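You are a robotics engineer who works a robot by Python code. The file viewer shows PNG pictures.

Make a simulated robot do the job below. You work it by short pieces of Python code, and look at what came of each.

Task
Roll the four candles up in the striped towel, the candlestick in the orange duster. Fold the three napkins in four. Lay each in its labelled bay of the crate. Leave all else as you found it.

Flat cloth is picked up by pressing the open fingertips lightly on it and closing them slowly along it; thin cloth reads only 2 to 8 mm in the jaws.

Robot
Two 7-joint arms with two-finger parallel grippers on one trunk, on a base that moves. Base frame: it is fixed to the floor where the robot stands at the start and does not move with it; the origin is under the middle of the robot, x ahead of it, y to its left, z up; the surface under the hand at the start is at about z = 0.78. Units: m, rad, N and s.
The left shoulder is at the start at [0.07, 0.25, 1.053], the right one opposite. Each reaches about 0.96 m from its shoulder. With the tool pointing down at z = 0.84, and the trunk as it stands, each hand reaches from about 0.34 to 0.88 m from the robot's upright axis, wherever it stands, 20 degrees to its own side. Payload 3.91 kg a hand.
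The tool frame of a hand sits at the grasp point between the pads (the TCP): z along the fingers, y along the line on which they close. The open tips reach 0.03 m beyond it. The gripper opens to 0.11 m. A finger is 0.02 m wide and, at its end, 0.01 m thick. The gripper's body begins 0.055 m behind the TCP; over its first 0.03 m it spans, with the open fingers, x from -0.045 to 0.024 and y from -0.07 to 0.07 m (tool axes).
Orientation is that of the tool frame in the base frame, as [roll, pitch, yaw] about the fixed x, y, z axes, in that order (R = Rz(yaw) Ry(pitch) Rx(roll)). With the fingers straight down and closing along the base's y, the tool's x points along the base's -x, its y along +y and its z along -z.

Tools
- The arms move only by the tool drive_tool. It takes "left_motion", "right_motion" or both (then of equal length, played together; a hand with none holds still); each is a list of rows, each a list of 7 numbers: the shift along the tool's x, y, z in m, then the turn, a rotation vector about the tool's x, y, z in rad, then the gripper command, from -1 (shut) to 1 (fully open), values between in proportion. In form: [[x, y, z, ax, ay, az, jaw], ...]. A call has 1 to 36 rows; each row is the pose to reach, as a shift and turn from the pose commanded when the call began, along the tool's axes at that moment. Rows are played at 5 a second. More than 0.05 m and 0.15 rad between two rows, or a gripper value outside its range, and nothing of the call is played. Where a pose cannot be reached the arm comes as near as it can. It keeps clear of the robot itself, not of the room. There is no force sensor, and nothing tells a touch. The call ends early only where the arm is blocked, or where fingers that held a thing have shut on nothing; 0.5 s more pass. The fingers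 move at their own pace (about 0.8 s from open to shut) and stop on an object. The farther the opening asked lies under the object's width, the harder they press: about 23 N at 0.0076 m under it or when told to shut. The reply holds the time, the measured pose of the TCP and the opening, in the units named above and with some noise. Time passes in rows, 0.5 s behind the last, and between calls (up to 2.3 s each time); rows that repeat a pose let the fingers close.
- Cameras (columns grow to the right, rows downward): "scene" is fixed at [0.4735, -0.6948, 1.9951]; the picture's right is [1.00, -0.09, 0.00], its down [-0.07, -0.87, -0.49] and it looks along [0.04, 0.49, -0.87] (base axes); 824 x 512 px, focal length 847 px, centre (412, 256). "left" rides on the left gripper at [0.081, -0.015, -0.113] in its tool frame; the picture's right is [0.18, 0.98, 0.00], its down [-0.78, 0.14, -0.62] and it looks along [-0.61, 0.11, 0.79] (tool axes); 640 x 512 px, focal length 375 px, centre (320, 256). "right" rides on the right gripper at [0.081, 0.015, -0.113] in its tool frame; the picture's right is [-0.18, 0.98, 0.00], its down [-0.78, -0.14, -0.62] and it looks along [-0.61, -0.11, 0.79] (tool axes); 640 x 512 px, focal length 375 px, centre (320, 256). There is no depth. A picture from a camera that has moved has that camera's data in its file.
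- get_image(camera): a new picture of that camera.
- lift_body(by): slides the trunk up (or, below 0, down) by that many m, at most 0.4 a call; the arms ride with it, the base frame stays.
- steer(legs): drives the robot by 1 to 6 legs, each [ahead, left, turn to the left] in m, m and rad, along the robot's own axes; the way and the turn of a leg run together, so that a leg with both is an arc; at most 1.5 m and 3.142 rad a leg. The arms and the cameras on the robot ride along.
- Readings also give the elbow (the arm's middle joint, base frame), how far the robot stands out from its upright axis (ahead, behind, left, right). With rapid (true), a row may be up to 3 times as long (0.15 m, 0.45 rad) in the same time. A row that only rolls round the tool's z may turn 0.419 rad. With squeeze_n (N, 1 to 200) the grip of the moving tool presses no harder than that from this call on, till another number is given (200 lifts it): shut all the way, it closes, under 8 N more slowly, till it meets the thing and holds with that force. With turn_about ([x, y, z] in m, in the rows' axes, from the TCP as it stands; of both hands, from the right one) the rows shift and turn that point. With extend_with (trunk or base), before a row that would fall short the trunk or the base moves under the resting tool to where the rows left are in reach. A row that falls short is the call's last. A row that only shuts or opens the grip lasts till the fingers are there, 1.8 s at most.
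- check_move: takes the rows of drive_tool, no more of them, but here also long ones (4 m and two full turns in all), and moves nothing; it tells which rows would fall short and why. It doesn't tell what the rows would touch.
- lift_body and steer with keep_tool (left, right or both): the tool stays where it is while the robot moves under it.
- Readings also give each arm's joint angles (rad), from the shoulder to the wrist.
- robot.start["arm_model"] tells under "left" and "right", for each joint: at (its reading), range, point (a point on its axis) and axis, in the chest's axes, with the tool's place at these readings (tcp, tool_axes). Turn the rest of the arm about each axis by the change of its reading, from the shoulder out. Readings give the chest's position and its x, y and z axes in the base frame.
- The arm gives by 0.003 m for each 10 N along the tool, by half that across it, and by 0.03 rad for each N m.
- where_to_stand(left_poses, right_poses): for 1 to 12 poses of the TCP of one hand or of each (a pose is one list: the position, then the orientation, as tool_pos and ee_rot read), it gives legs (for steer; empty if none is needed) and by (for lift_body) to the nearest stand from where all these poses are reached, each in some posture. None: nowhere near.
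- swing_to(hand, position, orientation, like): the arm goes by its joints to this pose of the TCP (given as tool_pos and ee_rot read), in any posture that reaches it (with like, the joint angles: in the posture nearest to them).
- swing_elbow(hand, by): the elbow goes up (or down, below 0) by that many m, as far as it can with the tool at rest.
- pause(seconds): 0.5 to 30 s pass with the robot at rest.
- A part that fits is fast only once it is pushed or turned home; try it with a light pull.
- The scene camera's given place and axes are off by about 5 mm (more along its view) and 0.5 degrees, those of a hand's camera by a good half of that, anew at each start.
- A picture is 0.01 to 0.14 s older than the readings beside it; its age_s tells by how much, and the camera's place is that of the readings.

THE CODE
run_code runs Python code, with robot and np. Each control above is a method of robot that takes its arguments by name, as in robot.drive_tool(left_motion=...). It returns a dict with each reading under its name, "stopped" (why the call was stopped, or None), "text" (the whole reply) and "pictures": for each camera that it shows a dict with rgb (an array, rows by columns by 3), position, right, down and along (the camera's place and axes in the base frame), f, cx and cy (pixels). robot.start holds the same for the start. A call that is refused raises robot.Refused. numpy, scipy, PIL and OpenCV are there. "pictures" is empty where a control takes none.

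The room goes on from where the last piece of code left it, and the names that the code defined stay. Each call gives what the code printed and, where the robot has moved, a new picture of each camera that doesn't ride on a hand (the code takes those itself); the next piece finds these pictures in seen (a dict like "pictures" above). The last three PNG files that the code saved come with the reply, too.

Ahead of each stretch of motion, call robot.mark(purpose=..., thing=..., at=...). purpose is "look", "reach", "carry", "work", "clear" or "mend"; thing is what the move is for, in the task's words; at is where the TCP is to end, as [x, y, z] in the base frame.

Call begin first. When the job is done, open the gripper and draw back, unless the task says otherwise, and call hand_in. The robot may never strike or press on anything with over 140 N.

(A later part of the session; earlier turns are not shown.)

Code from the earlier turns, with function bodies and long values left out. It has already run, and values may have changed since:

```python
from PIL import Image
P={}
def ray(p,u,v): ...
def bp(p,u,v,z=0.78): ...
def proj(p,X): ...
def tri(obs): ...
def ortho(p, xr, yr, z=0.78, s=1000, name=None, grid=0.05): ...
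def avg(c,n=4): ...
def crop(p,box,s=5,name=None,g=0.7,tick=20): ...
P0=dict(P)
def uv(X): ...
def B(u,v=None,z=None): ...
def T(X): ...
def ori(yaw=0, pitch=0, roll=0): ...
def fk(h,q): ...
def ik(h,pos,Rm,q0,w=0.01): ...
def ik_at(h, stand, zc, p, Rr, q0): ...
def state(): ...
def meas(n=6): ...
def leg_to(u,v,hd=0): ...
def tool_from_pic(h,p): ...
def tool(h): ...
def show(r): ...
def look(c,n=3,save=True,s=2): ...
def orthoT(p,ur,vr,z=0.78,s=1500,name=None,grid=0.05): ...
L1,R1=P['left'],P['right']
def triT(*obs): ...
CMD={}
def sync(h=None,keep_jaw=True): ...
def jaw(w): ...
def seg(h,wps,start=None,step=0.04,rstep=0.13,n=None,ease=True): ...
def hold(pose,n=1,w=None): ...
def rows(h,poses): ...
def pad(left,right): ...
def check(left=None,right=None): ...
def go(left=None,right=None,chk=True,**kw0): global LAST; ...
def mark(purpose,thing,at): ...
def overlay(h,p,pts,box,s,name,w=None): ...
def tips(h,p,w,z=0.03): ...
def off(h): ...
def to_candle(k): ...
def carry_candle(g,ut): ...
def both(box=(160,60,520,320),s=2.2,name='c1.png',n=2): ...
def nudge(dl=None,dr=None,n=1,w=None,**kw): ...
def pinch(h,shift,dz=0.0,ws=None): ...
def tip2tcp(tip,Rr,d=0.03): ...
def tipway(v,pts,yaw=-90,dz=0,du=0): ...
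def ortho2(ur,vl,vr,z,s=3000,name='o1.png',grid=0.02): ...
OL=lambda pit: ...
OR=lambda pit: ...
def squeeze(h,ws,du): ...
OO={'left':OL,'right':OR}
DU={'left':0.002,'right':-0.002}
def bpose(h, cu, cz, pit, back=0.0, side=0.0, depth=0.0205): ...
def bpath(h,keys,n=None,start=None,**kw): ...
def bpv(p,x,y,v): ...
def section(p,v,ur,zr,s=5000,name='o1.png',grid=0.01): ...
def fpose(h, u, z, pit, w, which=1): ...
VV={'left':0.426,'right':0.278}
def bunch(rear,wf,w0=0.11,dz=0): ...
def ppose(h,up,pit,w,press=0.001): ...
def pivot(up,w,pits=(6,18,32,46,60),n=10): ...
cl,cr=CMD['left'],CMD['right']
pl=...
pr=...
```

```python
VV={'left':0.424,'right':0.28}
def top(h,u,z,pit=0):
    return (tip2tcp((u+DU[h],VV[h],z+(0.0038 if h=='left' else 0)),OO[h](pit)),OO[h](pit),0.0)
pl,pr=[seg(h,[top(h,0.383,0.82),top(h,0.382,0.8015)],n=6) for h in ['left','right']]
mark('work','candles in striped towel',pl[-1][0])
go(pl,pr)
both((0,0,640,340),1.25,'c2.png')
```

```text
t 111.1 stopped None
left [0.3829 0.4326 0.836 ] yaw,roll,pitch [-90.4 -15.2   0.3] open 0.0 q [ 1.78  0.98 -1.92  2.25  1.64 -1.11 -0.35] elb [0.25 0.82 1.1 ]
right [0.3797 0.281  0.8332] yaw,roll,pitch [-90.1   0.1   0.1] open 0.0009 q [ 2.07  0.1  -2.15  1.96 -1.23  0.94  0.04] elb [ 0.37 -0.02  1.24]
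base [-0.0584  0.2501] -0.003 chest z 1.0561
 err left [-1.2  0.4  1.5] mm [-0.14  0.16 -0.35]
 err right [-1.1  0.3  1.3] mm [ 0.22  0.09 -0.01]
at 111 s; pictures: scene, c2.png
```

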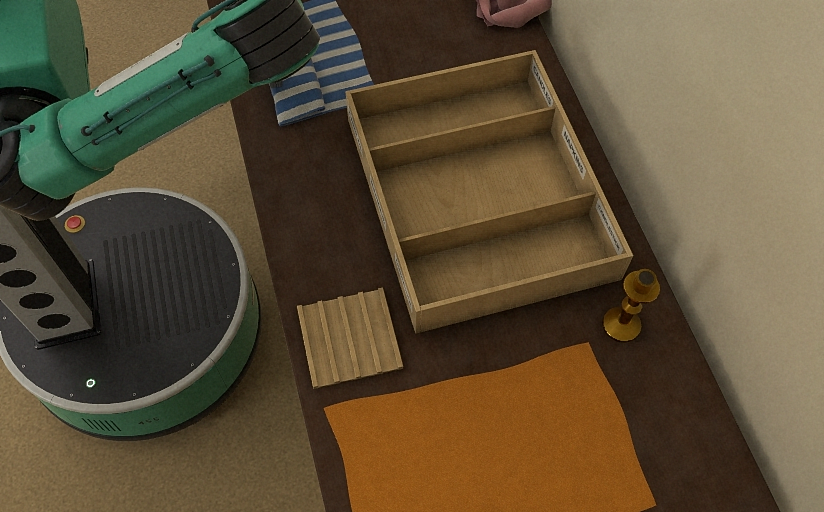

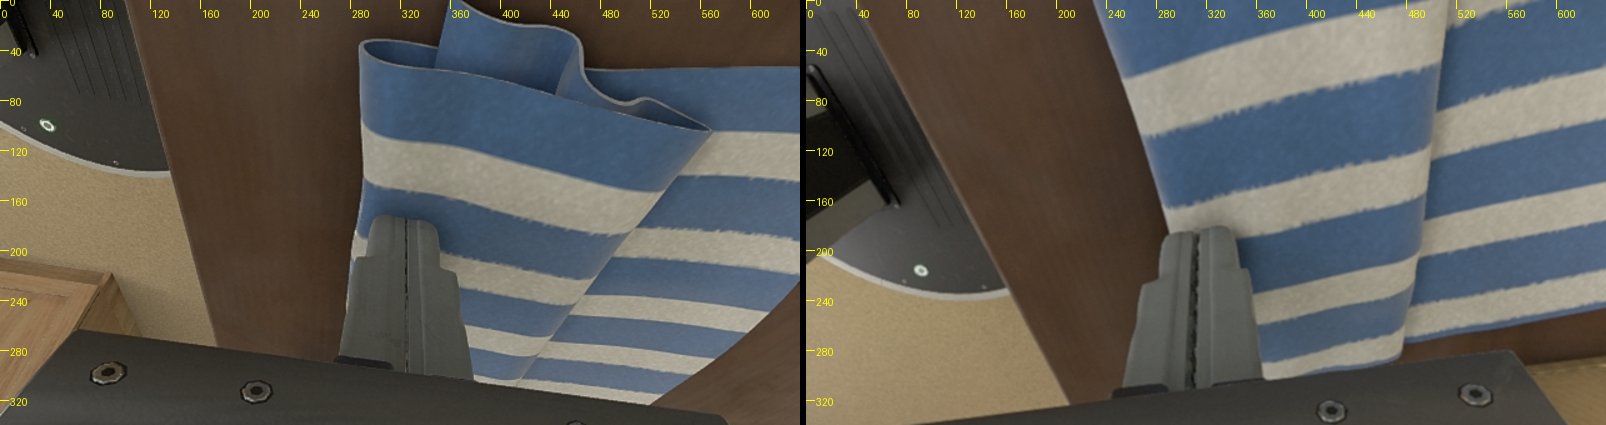

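```python
pl,pr=[seg(h,[top(h,0.452,0.8015)],n=8) for h in ['left','right']]
mark('work','candles in striped towel',pl[-1][0])
go(pl,pr)
both((0,0,640,340),1.25,'c2.png')
ortho2((0.34,0.62),(0.32,0.54),(0.16,0.38),0.797,3000)
```

```text
t 113.0 stopped None
left [0.4533 0.433  0.8371] yaw,roll,pitch [-90.4 -15.2   0.3] open 0.0 q [ 1.77  0.89 -1.91  2.04  1.73 -1.12 -0.5 ] elb [0.28 0.8  1.1 ]
right [0.4496 0.2809 0.8341] yaw,roll,pitch [-90.    0.2   0.3] open 0.0 q [ 2.01  0.11 -2.16  1.77 -1.17  1.   -0.17] elb [ 0.38 -0.03  1.22]
base [-0.0584  0.2501] -0.003 chest z 1.0557
 err left [-0.6  0.4  2.5] mm [-0.08  0.18 -0.36]
 err right [-1.1  0.5  1.9] mm [0.25 0.3  0.04]
at 113 s; pictures: scene, c2.png, o1.png
```

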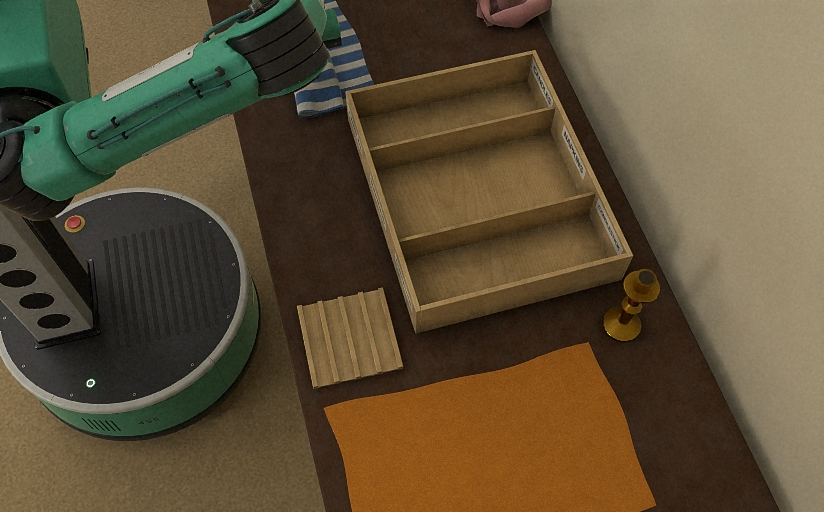

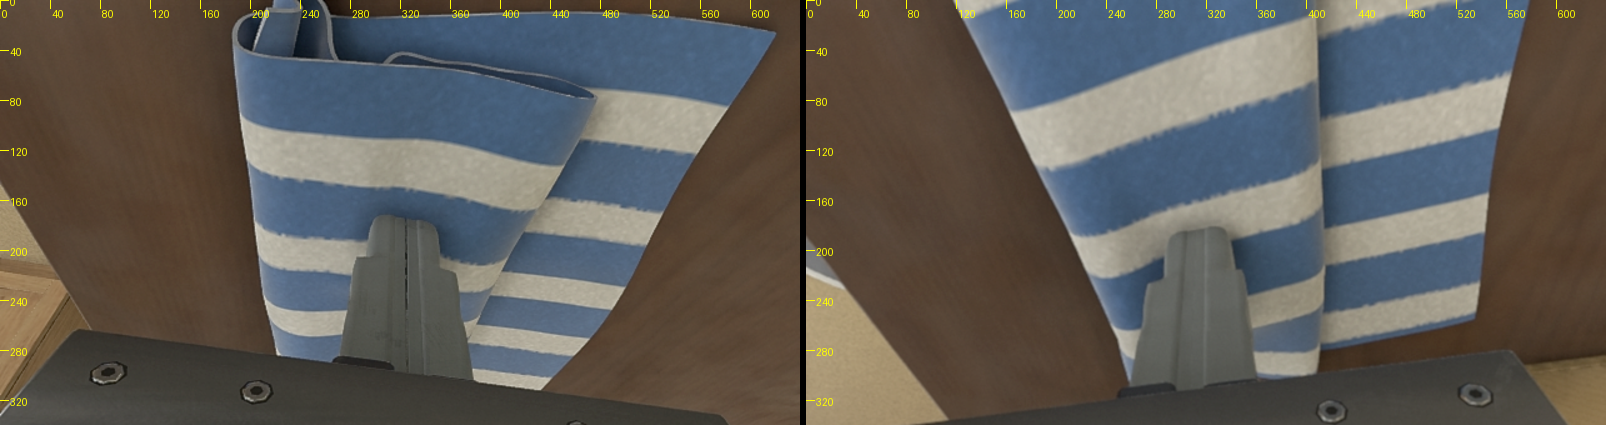

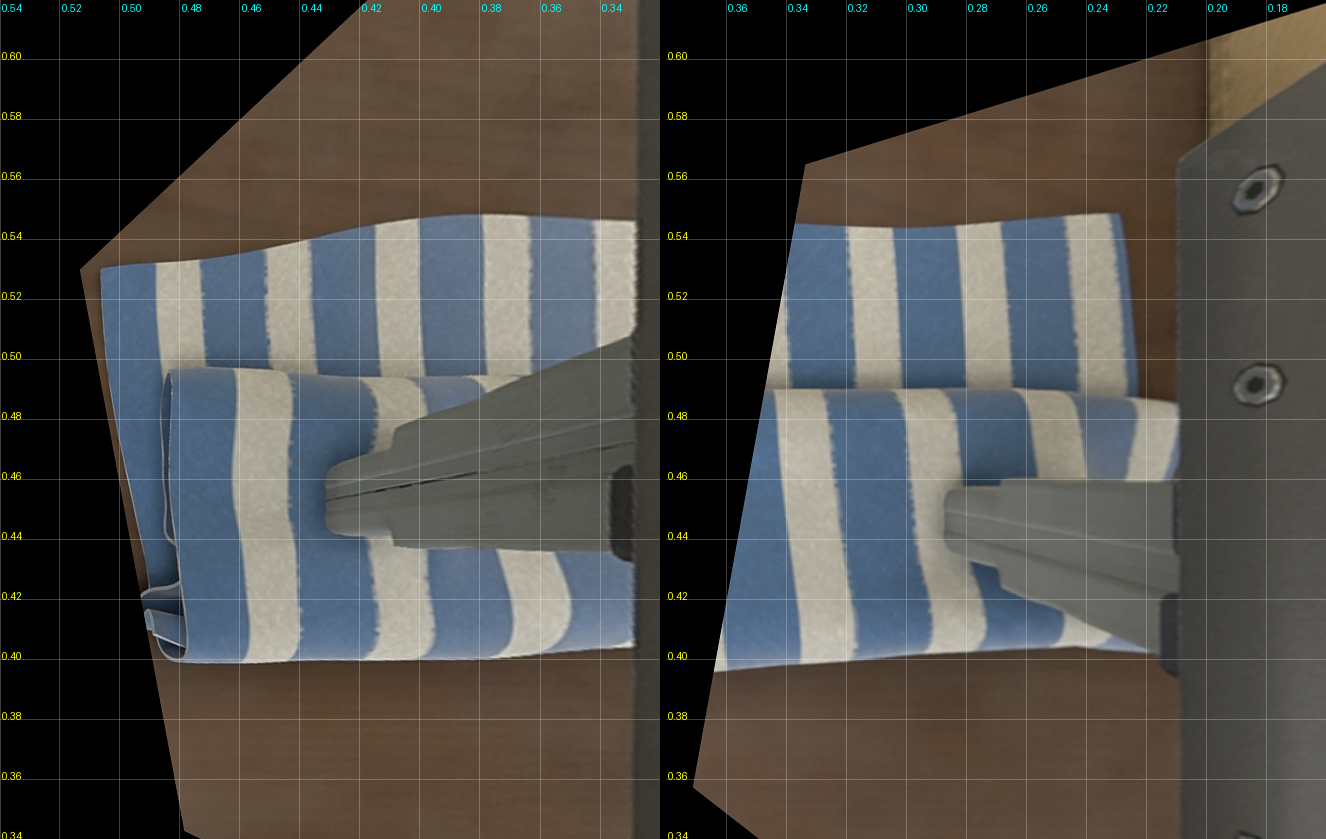

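```python
def stroke(h):
    p=seg(h,[top(h,0.518,0.802)],n=7)
    p+=seg(h,[top(h,0.515,0.82),top(h,0.46,0.824),top(h,0.449,0.8025)],start=p[-1],n=7)
    return p
pl,pr=stroke('left'),stroke('right')
mark('work','candles in striped towel',pl[-1][0])
go(pl,pr)
both((0,0,640,340),1.25,'c2.png')
```

```text
t 116.2 stopped None
left [0.4504 0.4325 0.8378] yaw,roll,pitch [-90.4 -15.2   0.3] open 0.0 q [ 1.77  0.9  -1.91  2.05  1.72 -1.12 -0.49] elb [0.28 0.8  1.1 ]
right [0.4469 0.2803 0.8347] yaw,roll,pitch [-90.    0.   -0.2] open 0.0 q [ 2.02  0.11 -2.16  1.78 -1.19  1.   -0.15] elb [ 0.38 -0.03  1.22]
base [-0.0584  0.2501] -0.003 chest z 1.0573
 err left [-0.5  0.3  2.2] mm [-0.12  0.2  -0.33]
 err right [-0.7  0.   1.7] mm [ 0.13 -0.11  0.08]
at 116 s; pictures: scene, c2.png
```

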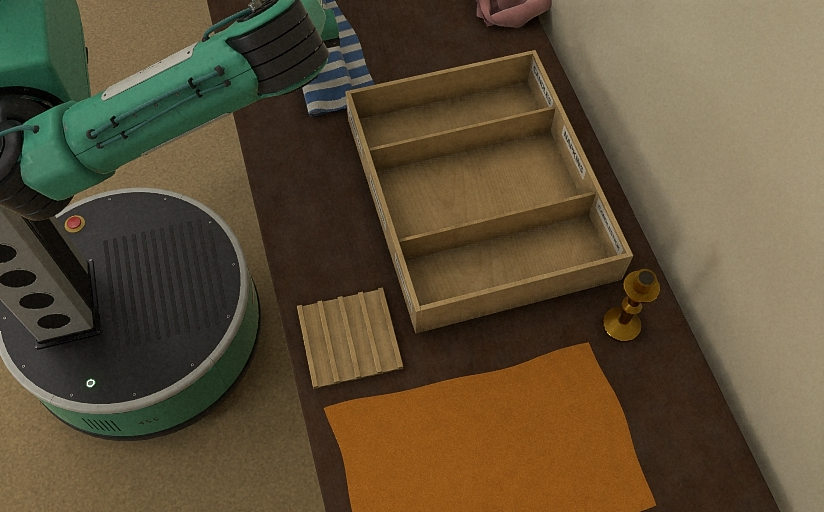

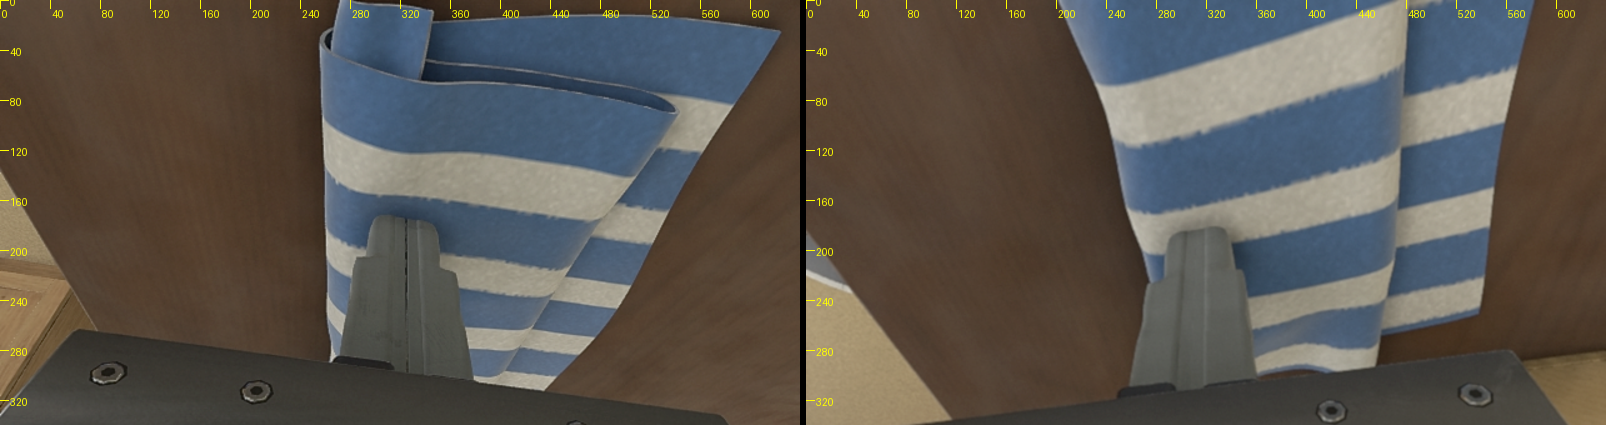

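```python
def stroke(h):
    p=seg(h,[top(h,0.567,0.8025)],n=10)
    p+=seg(h,[top(h,0.565,0.82),top(h,0.512,0.824),top(h,0.501,0.803)],start=p[-1],n=7)
    return p
pl,pr=stroke('left'),stroke('right')
mark('work','candles in striped towel',pl[-1][0])
go(pl,pr)
both((0,0,640,340),1.25,'c2.png')
ortho2((0.42,0.66),(0.32,0.54),(0.16,0.38),0.797,3000)
```

```text
t 120.2 stopped None
left [0.5018 0.4324 0.838 ] yaw,roll,pitch [-90.4 -15.2   0.3] open 0.0 q [ 1.75  0.83 -1.89  1.88  1.78 -1.13 -0.6 ] elb [0.3  0.78 1.1 ]
right [0.4986 0.2798 0.8347] yaw,roll,pitch [-90.    0.1  -0.2] open 0.0 q [ 1.97  0.11 -2.15  1.63 -1.16  1.05 -0.28] elb [ 0.38 -0.03  1.2 ]
base [-0.0584  0.2501] -0.003 chest z 1.0571
 err left [-1.3  0.2  2. ] mm [-0.14  0.16 -0.33]
 err right [-0.9 -0.5  1.4] mm [ 0.14 -0.15  0.12]
at 120 s; pictures: scene, c2.png, o1.png
```

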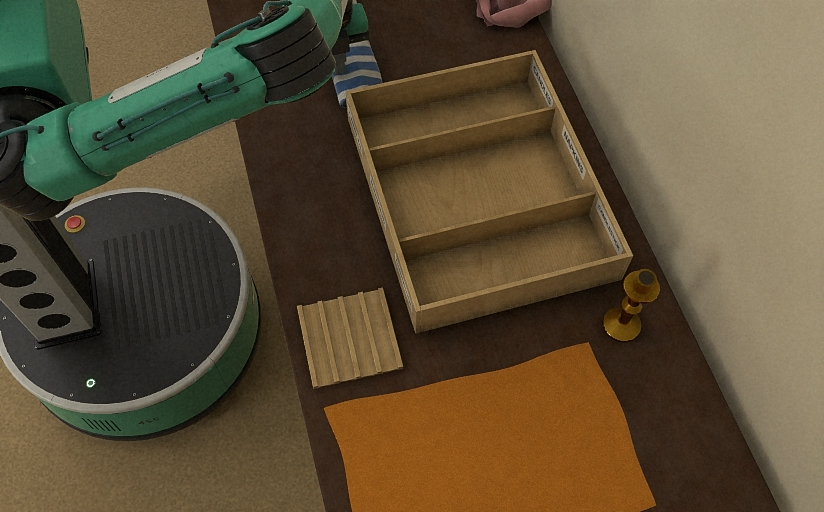

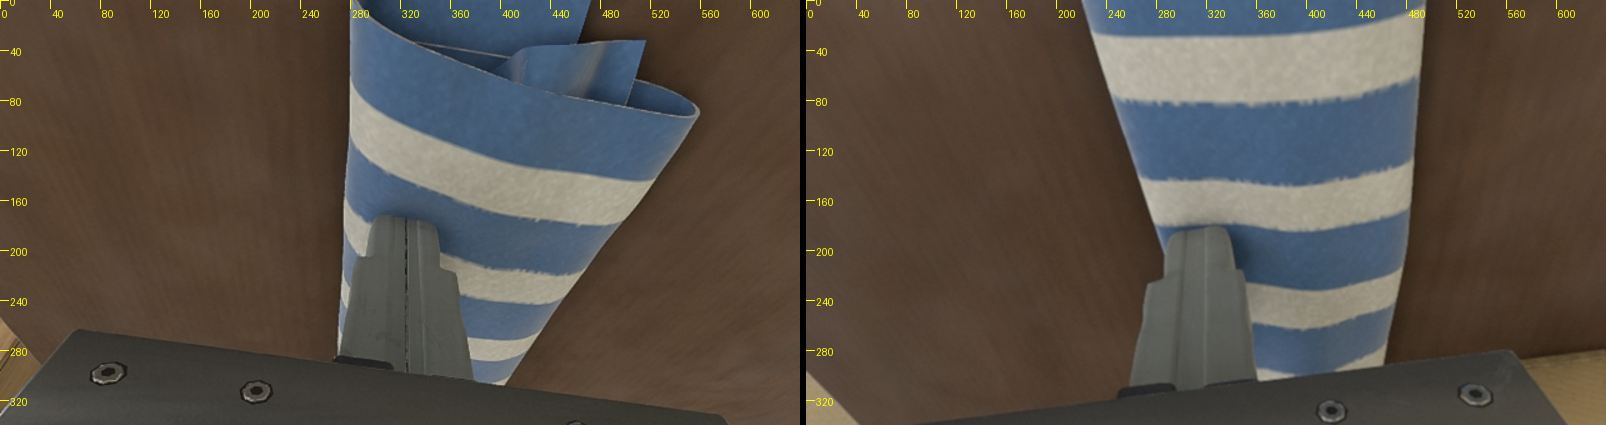

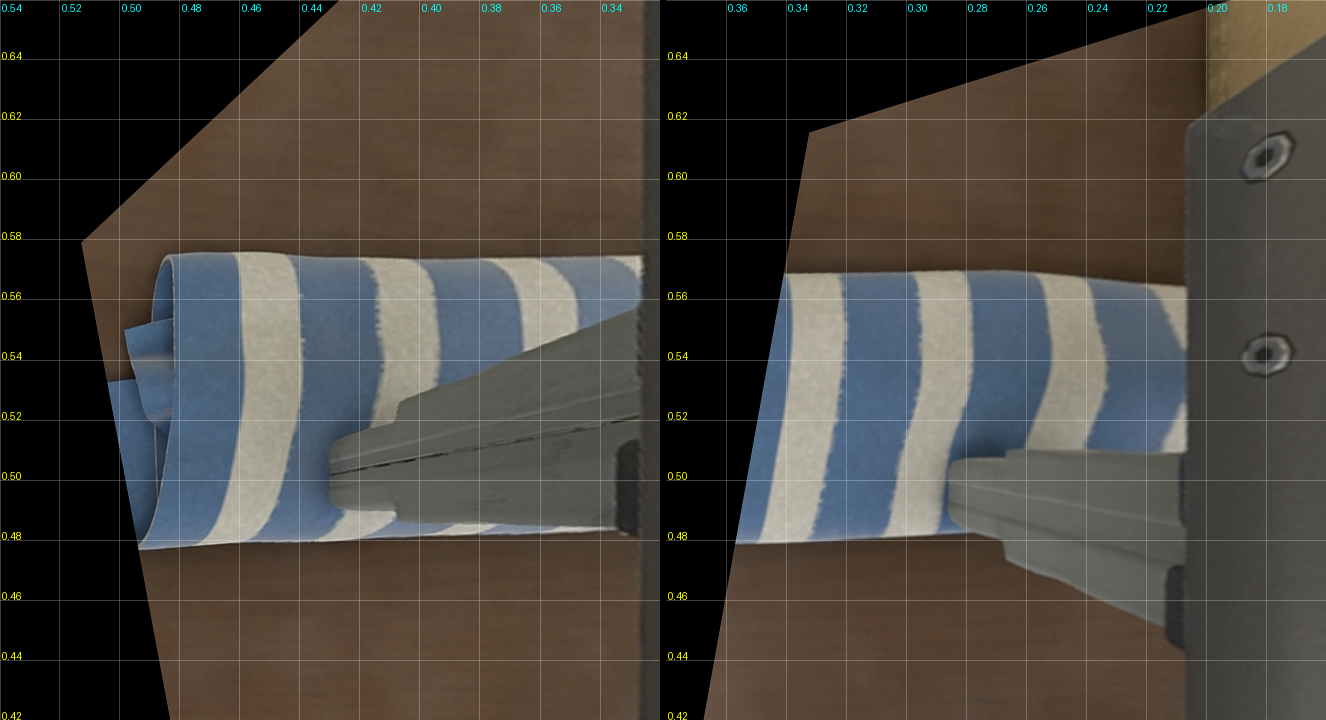

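```python
pl,pr=[seg(h,[top(h,0.558,0.803)],n=6) for h in ['left','right']]
mark('work','candles in striped towel',pl[-1][0])
go(pl,pr)
pr=seg('right',[(CMD['right'][0]+[0,0,0.05],),((0.52,0.20,0.96),ori(-70),0.03),((0.46,-0.12,1.02),ori(0),0.07)],step=0.046)
pl=seg('left',[(CMD['left'][0]+[0,0.0,0.035],None,0.01)],n=4)
pl+=hold(pl[-1],1)
pl+=seg('left',[((0.558,0.362,0.875),ori(-90),0.11)],start=pl[-1],n=9)
mark('reach','candles in striped towel',pl[-1][0])
print(len(pl),len(pr))
go(pl,pr)
look('left');look('right')
orthoT(P['left'],(0.44,0.68),(0.2,0.54),z=0.797,s=3000,name='o1.png',grid=0.02)
```

```text
t 121.8 stopped None
left [0.5588 0.4327 0.8379] yaw,roll,pitch [-90.3 -15.2   0.4] open 0.0 q [ 1.72  0.75 -1.87  1.68  1.84 -1.16 -0.72] elb [0.32 0.76 1.1 ]
right [0.5557 0.2806 0.8346] yaw,roll,pitch [-90.    0.1   0. ] open 0.0 q [ 1.9   0.09 -2.13  1.43 -1.13  1.13 -0.43] elb [ 0.39 -0.02  1.18]
base [-0.0584  0.2501] -0.003 chest z 1.0568
 err left [-1.4  0.1  2. ] mm [-0.11  0.3  -0.33]
 err right [-0.9  0.1  1.1] mm [0.14 0.05 0.08]
14 15
t 126.1 stopped None
left [0.5567 0.3631 0.876 ] yaw,roll,pitch [-90.2  -0.1   0. ] open 0.1099 q [ 1.84  0.5  -1.92  1.64  1.8  -1.34 -0.5 ] elb [0.36 0.67 1.15]
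right [ 0.4591 -0.1188  1.0195] yaw,roll,pitch [0.1 0.2 0.1] open 0.0711 q [ 2.23  1.11 -1.98  1.89 -1.24  1.66 -2.41] elb [ 0.17 -0.35  1.17]
base [-0.0584  0.2501] -0.003 chest z 1.0563
 err left [-1.4  0.5  0.5] mm [-0.05  0.01 -0.18]
 err right [-0.8  0.9 -0.9] mm [0.3  0.06 0.12]
at 126 s; pictures: scene, left.png, right.png, o1.png
```

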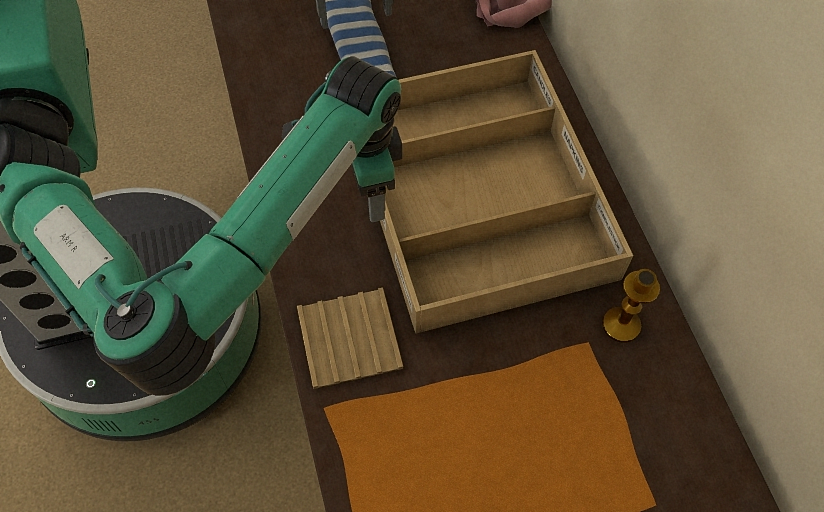

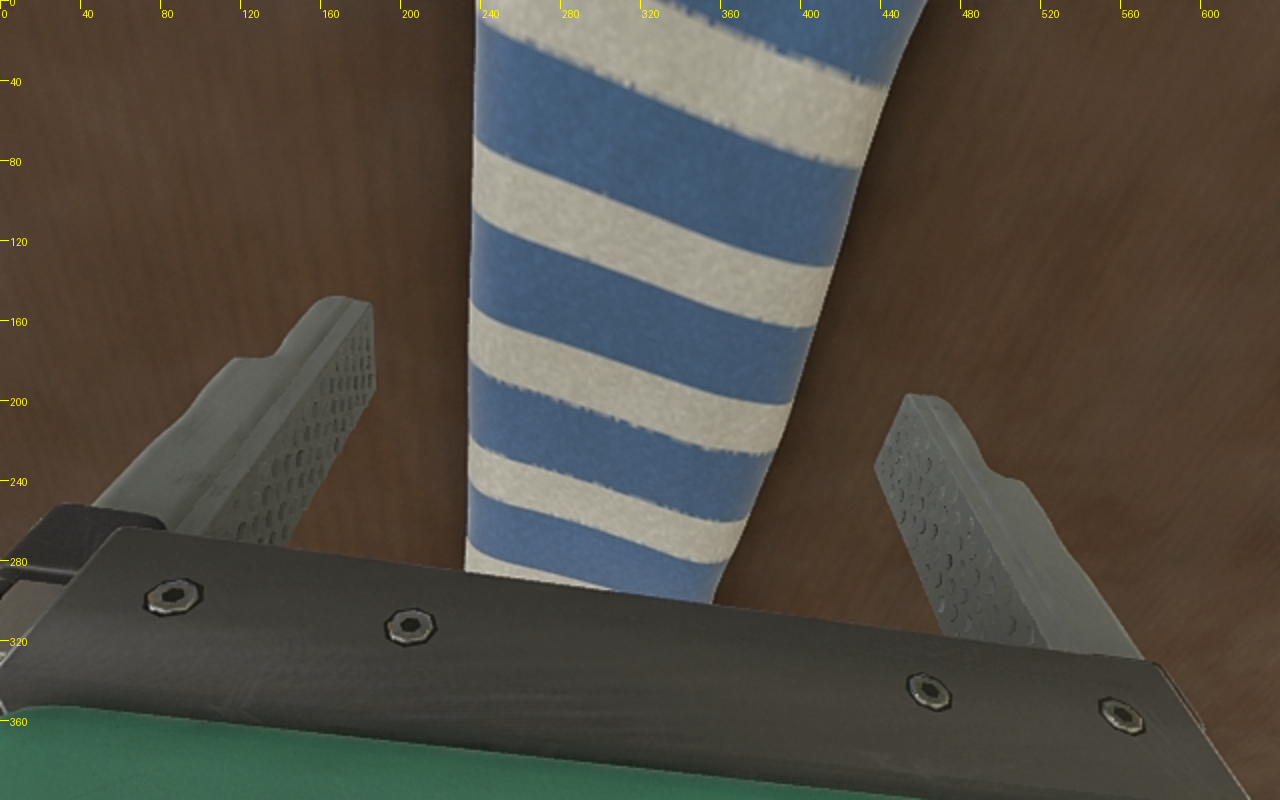

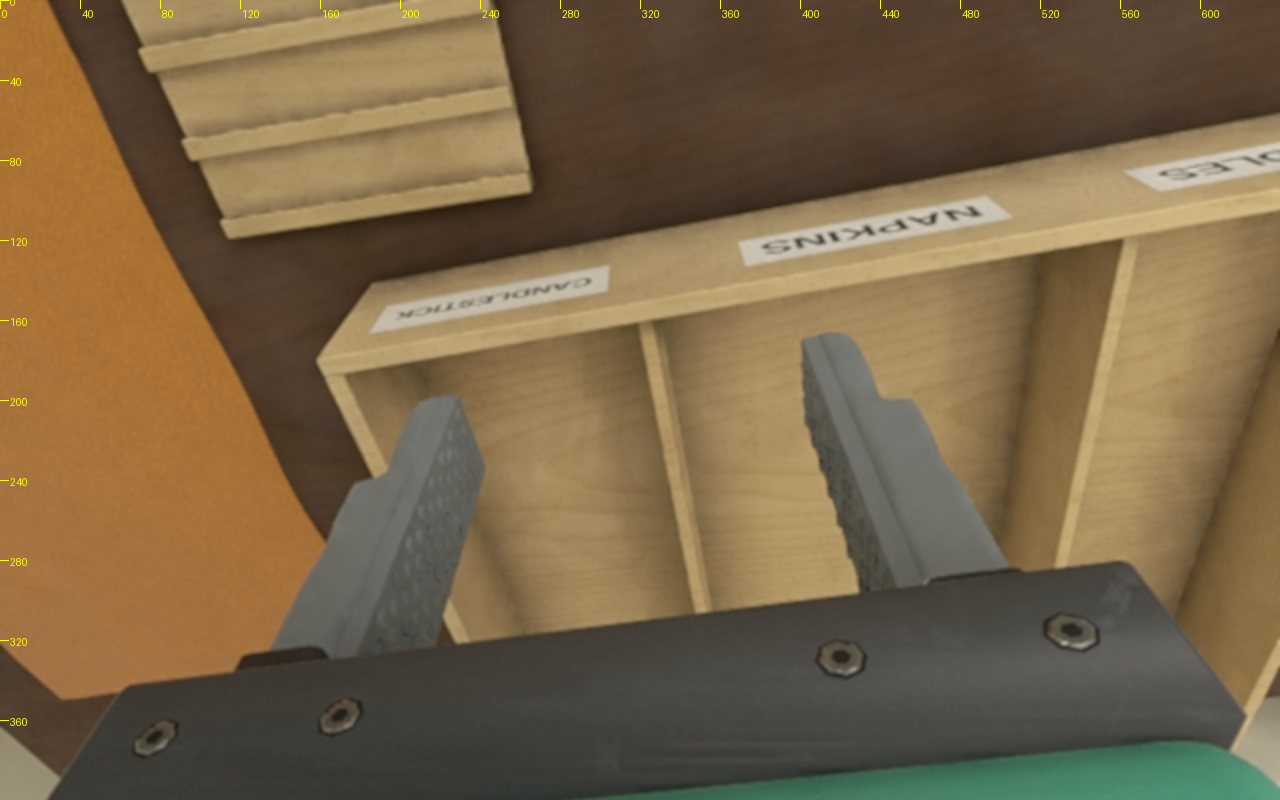

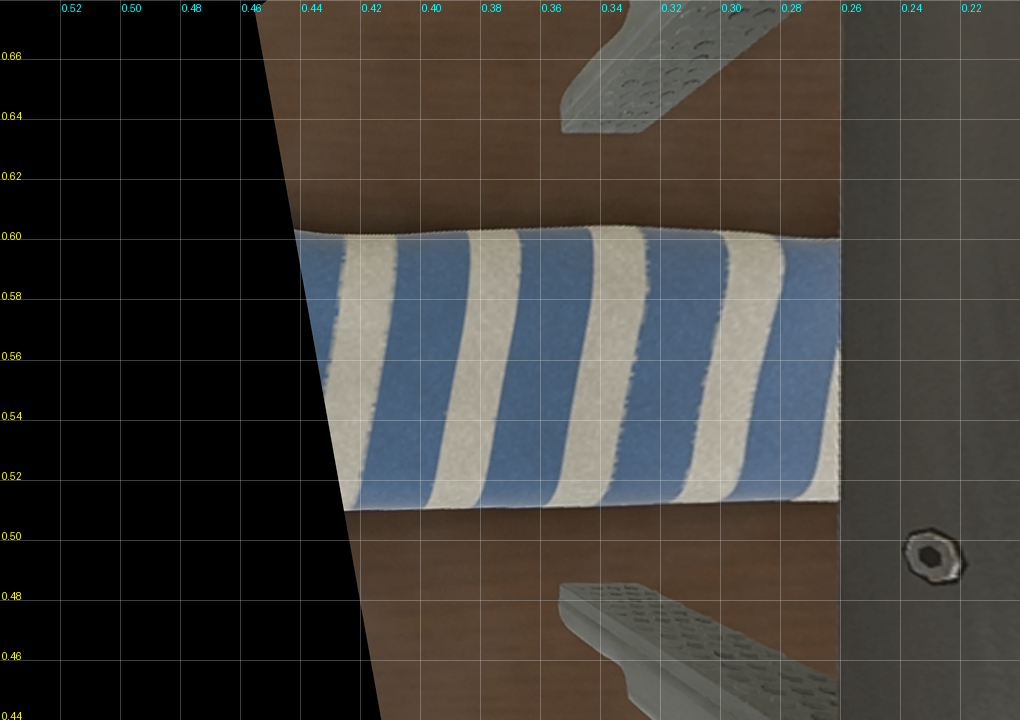

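```python
R4=P['right']
print('div1 near',triT((R4,323,161.5),(R1,368,262.5)),'div2 near',triT((R4,565,119.5),(R1,577,232)))
print('corner',triT((R4,158.5,180),(R1,223.5,276)),triT((R4,186,142),(R1,238,228.5)))
a=orthoT(L1,(0.45,0.9),(-0.05,0.25),z=0.858,s=2000,grid=0.02)
b=orthoT(R4,(0.45,0.9),(-0.28,0.15),z=0.858,s=2000,grid=0.02)
I=Image.new('RGB',(a.width+b.width+6,a.height));I.paste(a,(0,0));I.paste(b,(a.width+6,0));I.save('o1.png')
orthoT(P0['left'],(0.55,0.9),(-0.3,0.25),z=0.858,s=2000,grid=0.02,name='o2.png')
```

```text
div1 near (array([ 0.4981, -0.1228,  0.8561]), [array([-0.2,  0.1]), array([ 0.2, -0.1])]) div2 near (array([0.4974, 0.0543, 0.8571]), [array([-2.3,  0.5]), array([ 2. , -0.2])])
corner (array([ 0.4901, -0.2554,  0.8553]), [array([ 0.3, -0.2]), array([-0.3,  0.2])]) (array([ 0.4884, -0.254 ,  0.779 ]), [array([-0.1,  0. ]), array([ 0.1, -0. ])])
at 126 s; pictures: o1.png, o2.png
```

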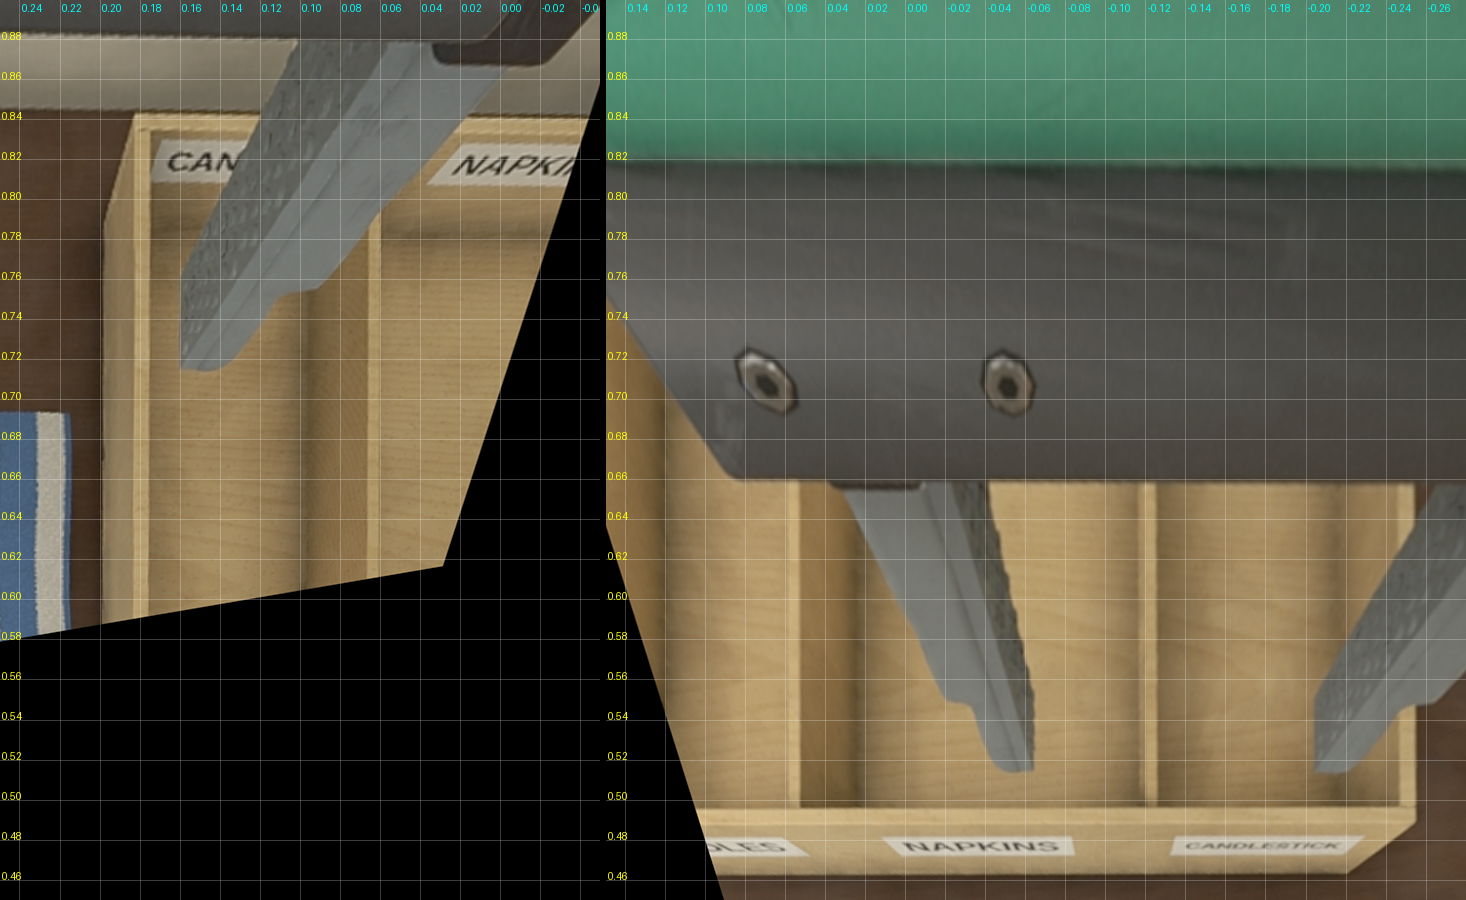

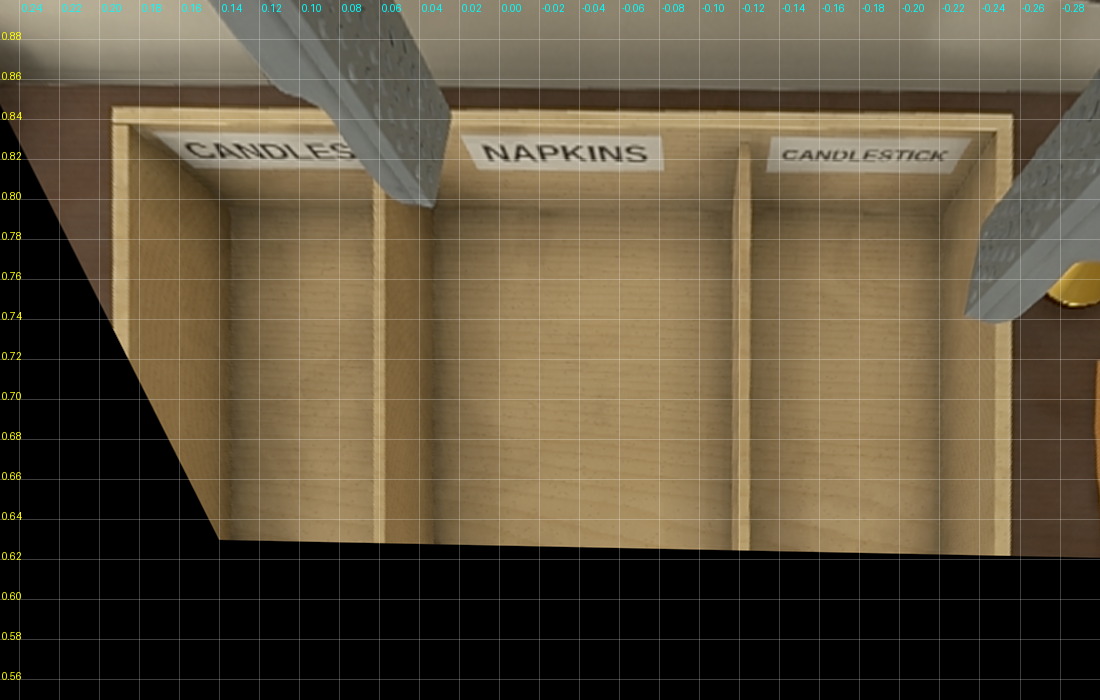

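```python
sync()
mark('reach','candles in striped towel',(0.557,0.357,0.8155))
pl=seg('left',[((0.557,0.357,0.8155),ori(-90))],n=4)
for w in [0.098,0.088,0.078,0.068,0.058,0.048,0.04]:
    pl.append([np.array([min(0.557,0.511+w/2),0.357,0.8155]),ori(-90),w])
pl+=hold(pl[-1],3,0.0)
go(left=pl,squeeze_n=20)
look('left')
```

```text
t 129.9 stopped None
left [0.5316 0.3572 0.8163] yaw,roll,pitch [-90.1   0.2  -0.1] open 0.0644 q [ 1.78  0.5  -1.97  1.71  1.71 -1.25 -0.41] elb [0.37 0.67 1.12]
right [ 0.4592 -0.1191  1.0193] yaw,roll,pitch [0.1 0.2 0.1] open 0.0711 q [ 2.24  1.11 -1.98  1.89 -1.24  1.66 -2.41] elb [ 0.17 -0.35  1.17]
base [-0.0584  0.2501] -0.003 chest z 1.0551
 err left [ 0.6 -0.5  0.7] mm [ 0.32 -0.04 -0.11]
 err right [ 0.  -0.3 -0.1] mm [0.02 0.   0.01]
at 130 s; pictures: scene, left.png
```

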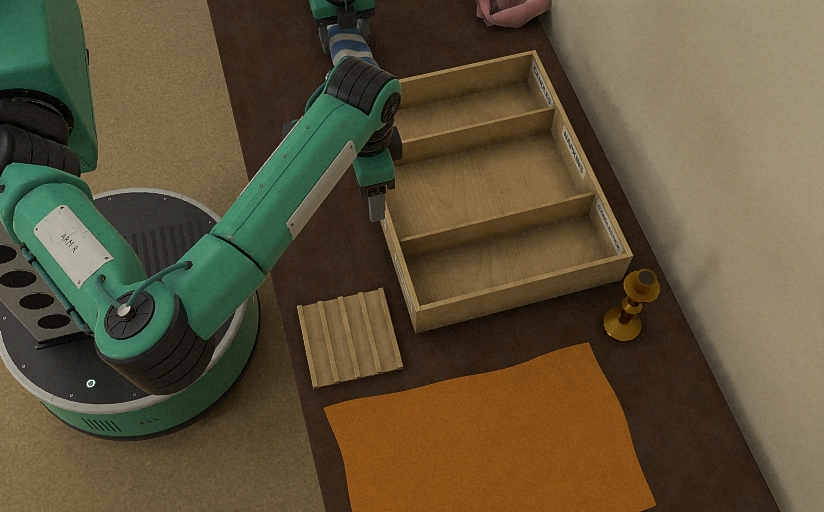

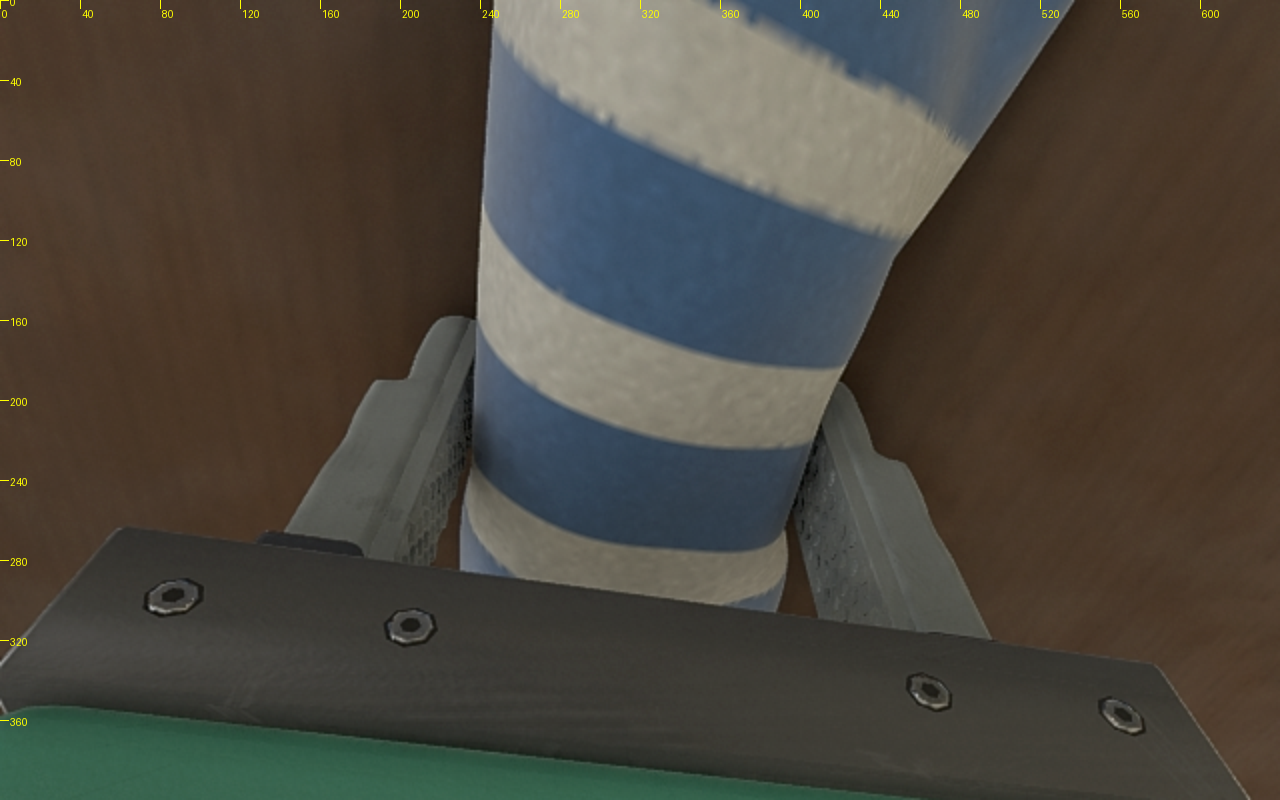

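```python
mark('carry','candles in striped towel',(0.531,0.357,0.86))
go(left=seg('left',[((0.533,0.357,0.86),)],n=6))
look('left');crop(look('scene',3,False),(240,0,420,135),6,'c1.png')
```

```text
time: 131.9
left_tool_pos: [0.4549, 0.453, 0.8598]
left_ee_rot: [-3.138, -0.002, 1.761]
left_opening: 0.0041
left_joint angles: [1.834, 0.504, -1.936, 1.71, 1.773, -1.312, -0.433]
left_elbow: [0.2259, 0.7329, 1.1428]
right_tool_pos: [0.4736, -0.0285, 1.0193]
right_ee_rot: [3.138, -0.002, -2.946]
right_opening: 0.0711
right_joint angles: [2.234, 1.108, -1.981, 1.888, -1.243, 1.662, -2.41]
right_elbow: [0.2329, -0.312, 1.171]
left joints allow a turn about the tool's z of: [2.443, -3.665]
trunk travel left (down, up): [-0.492, 0.448]
robot x, y, heading: [-0.1055, 0.2342, 0.191]
stands out: [0.65, 0.29, 0.51, 0.68]
chest position: [-0.1002, 0.2339, 1.0562]
chest axes: [[0.982, 0.1886, -0.0039], [-0.1886, 0.9821, 0.0011], [0.004, -0.0003, 1.0]]
stopped in row 6 (left hand): the held thing left the tool; the commanded pose is now the measured one
t 131.9 stopped stopped in row 6 (left hand): the held thing left the tool; the commanded pose is now the measured one
left [0.5337 0.3568 0.8598] yaw,roll,pitch [-90.2   0.1   0.2] open 0.0041 q [ 1.83  0.5  -1.94  1.71  1.77 -1.31 -0.43] elb [0.36 0.68 1.14]
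right [ 0.4592 -0.1193  1.0193] yaw,roll,pitch [0.1 0.2 0.1] open 0.0711 q [ 2.23  1.11 -1.98  1.89 -1.24  1.66 -2.41] elb [ 0.17 -0.35  1.17]
base [-0.0584  0.2501] -0.003 chest z 1.0562
Traceback (most recent call last):
  File "code52", line 3, in <module>
    go(left=seg('left',[((0.533,0.357,0.86),)],n=6))
    ~~^^^^^^^^^^^^^^^^^^^^^^^^^^^^^^^^^^^^^^^^^^^^^^
  File "code12", line 58, in go
    print(LAST['text']);show(LAST);raise RuntimeError('stopped: '+str(LAST['stopped']))
                                   ^^^^^^^^^^^^^^^^^^^^^^^^^^^^^^^^^^^^^^^^^^^^^^^^^^^^
RuntimeError: stopped: stopped in row 6 (left hand): the held thing left the tool; the commanded pose is now the measured one
at 132 s; pictures: scene
```

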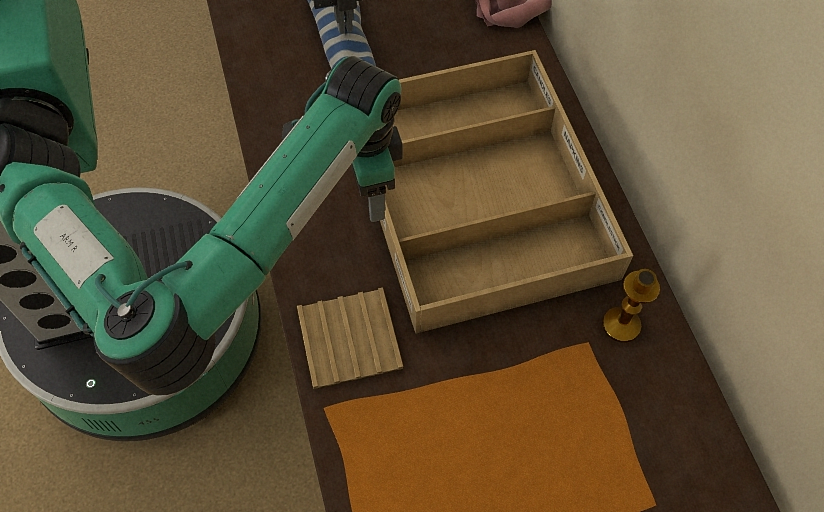

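```python
sync();CMD['left'][2]=0.0
look('left');crop(look('scene',3,False),(260,0,420,100),8,'c1.png')
orthoT(P['left'],(0.44,0.68),(0.2,0.54),z=0.797,s=3000,name='o1.png',grid=0.02)
```

```text
at 133 s; pictures: left.png, c1.png, o1.png
```

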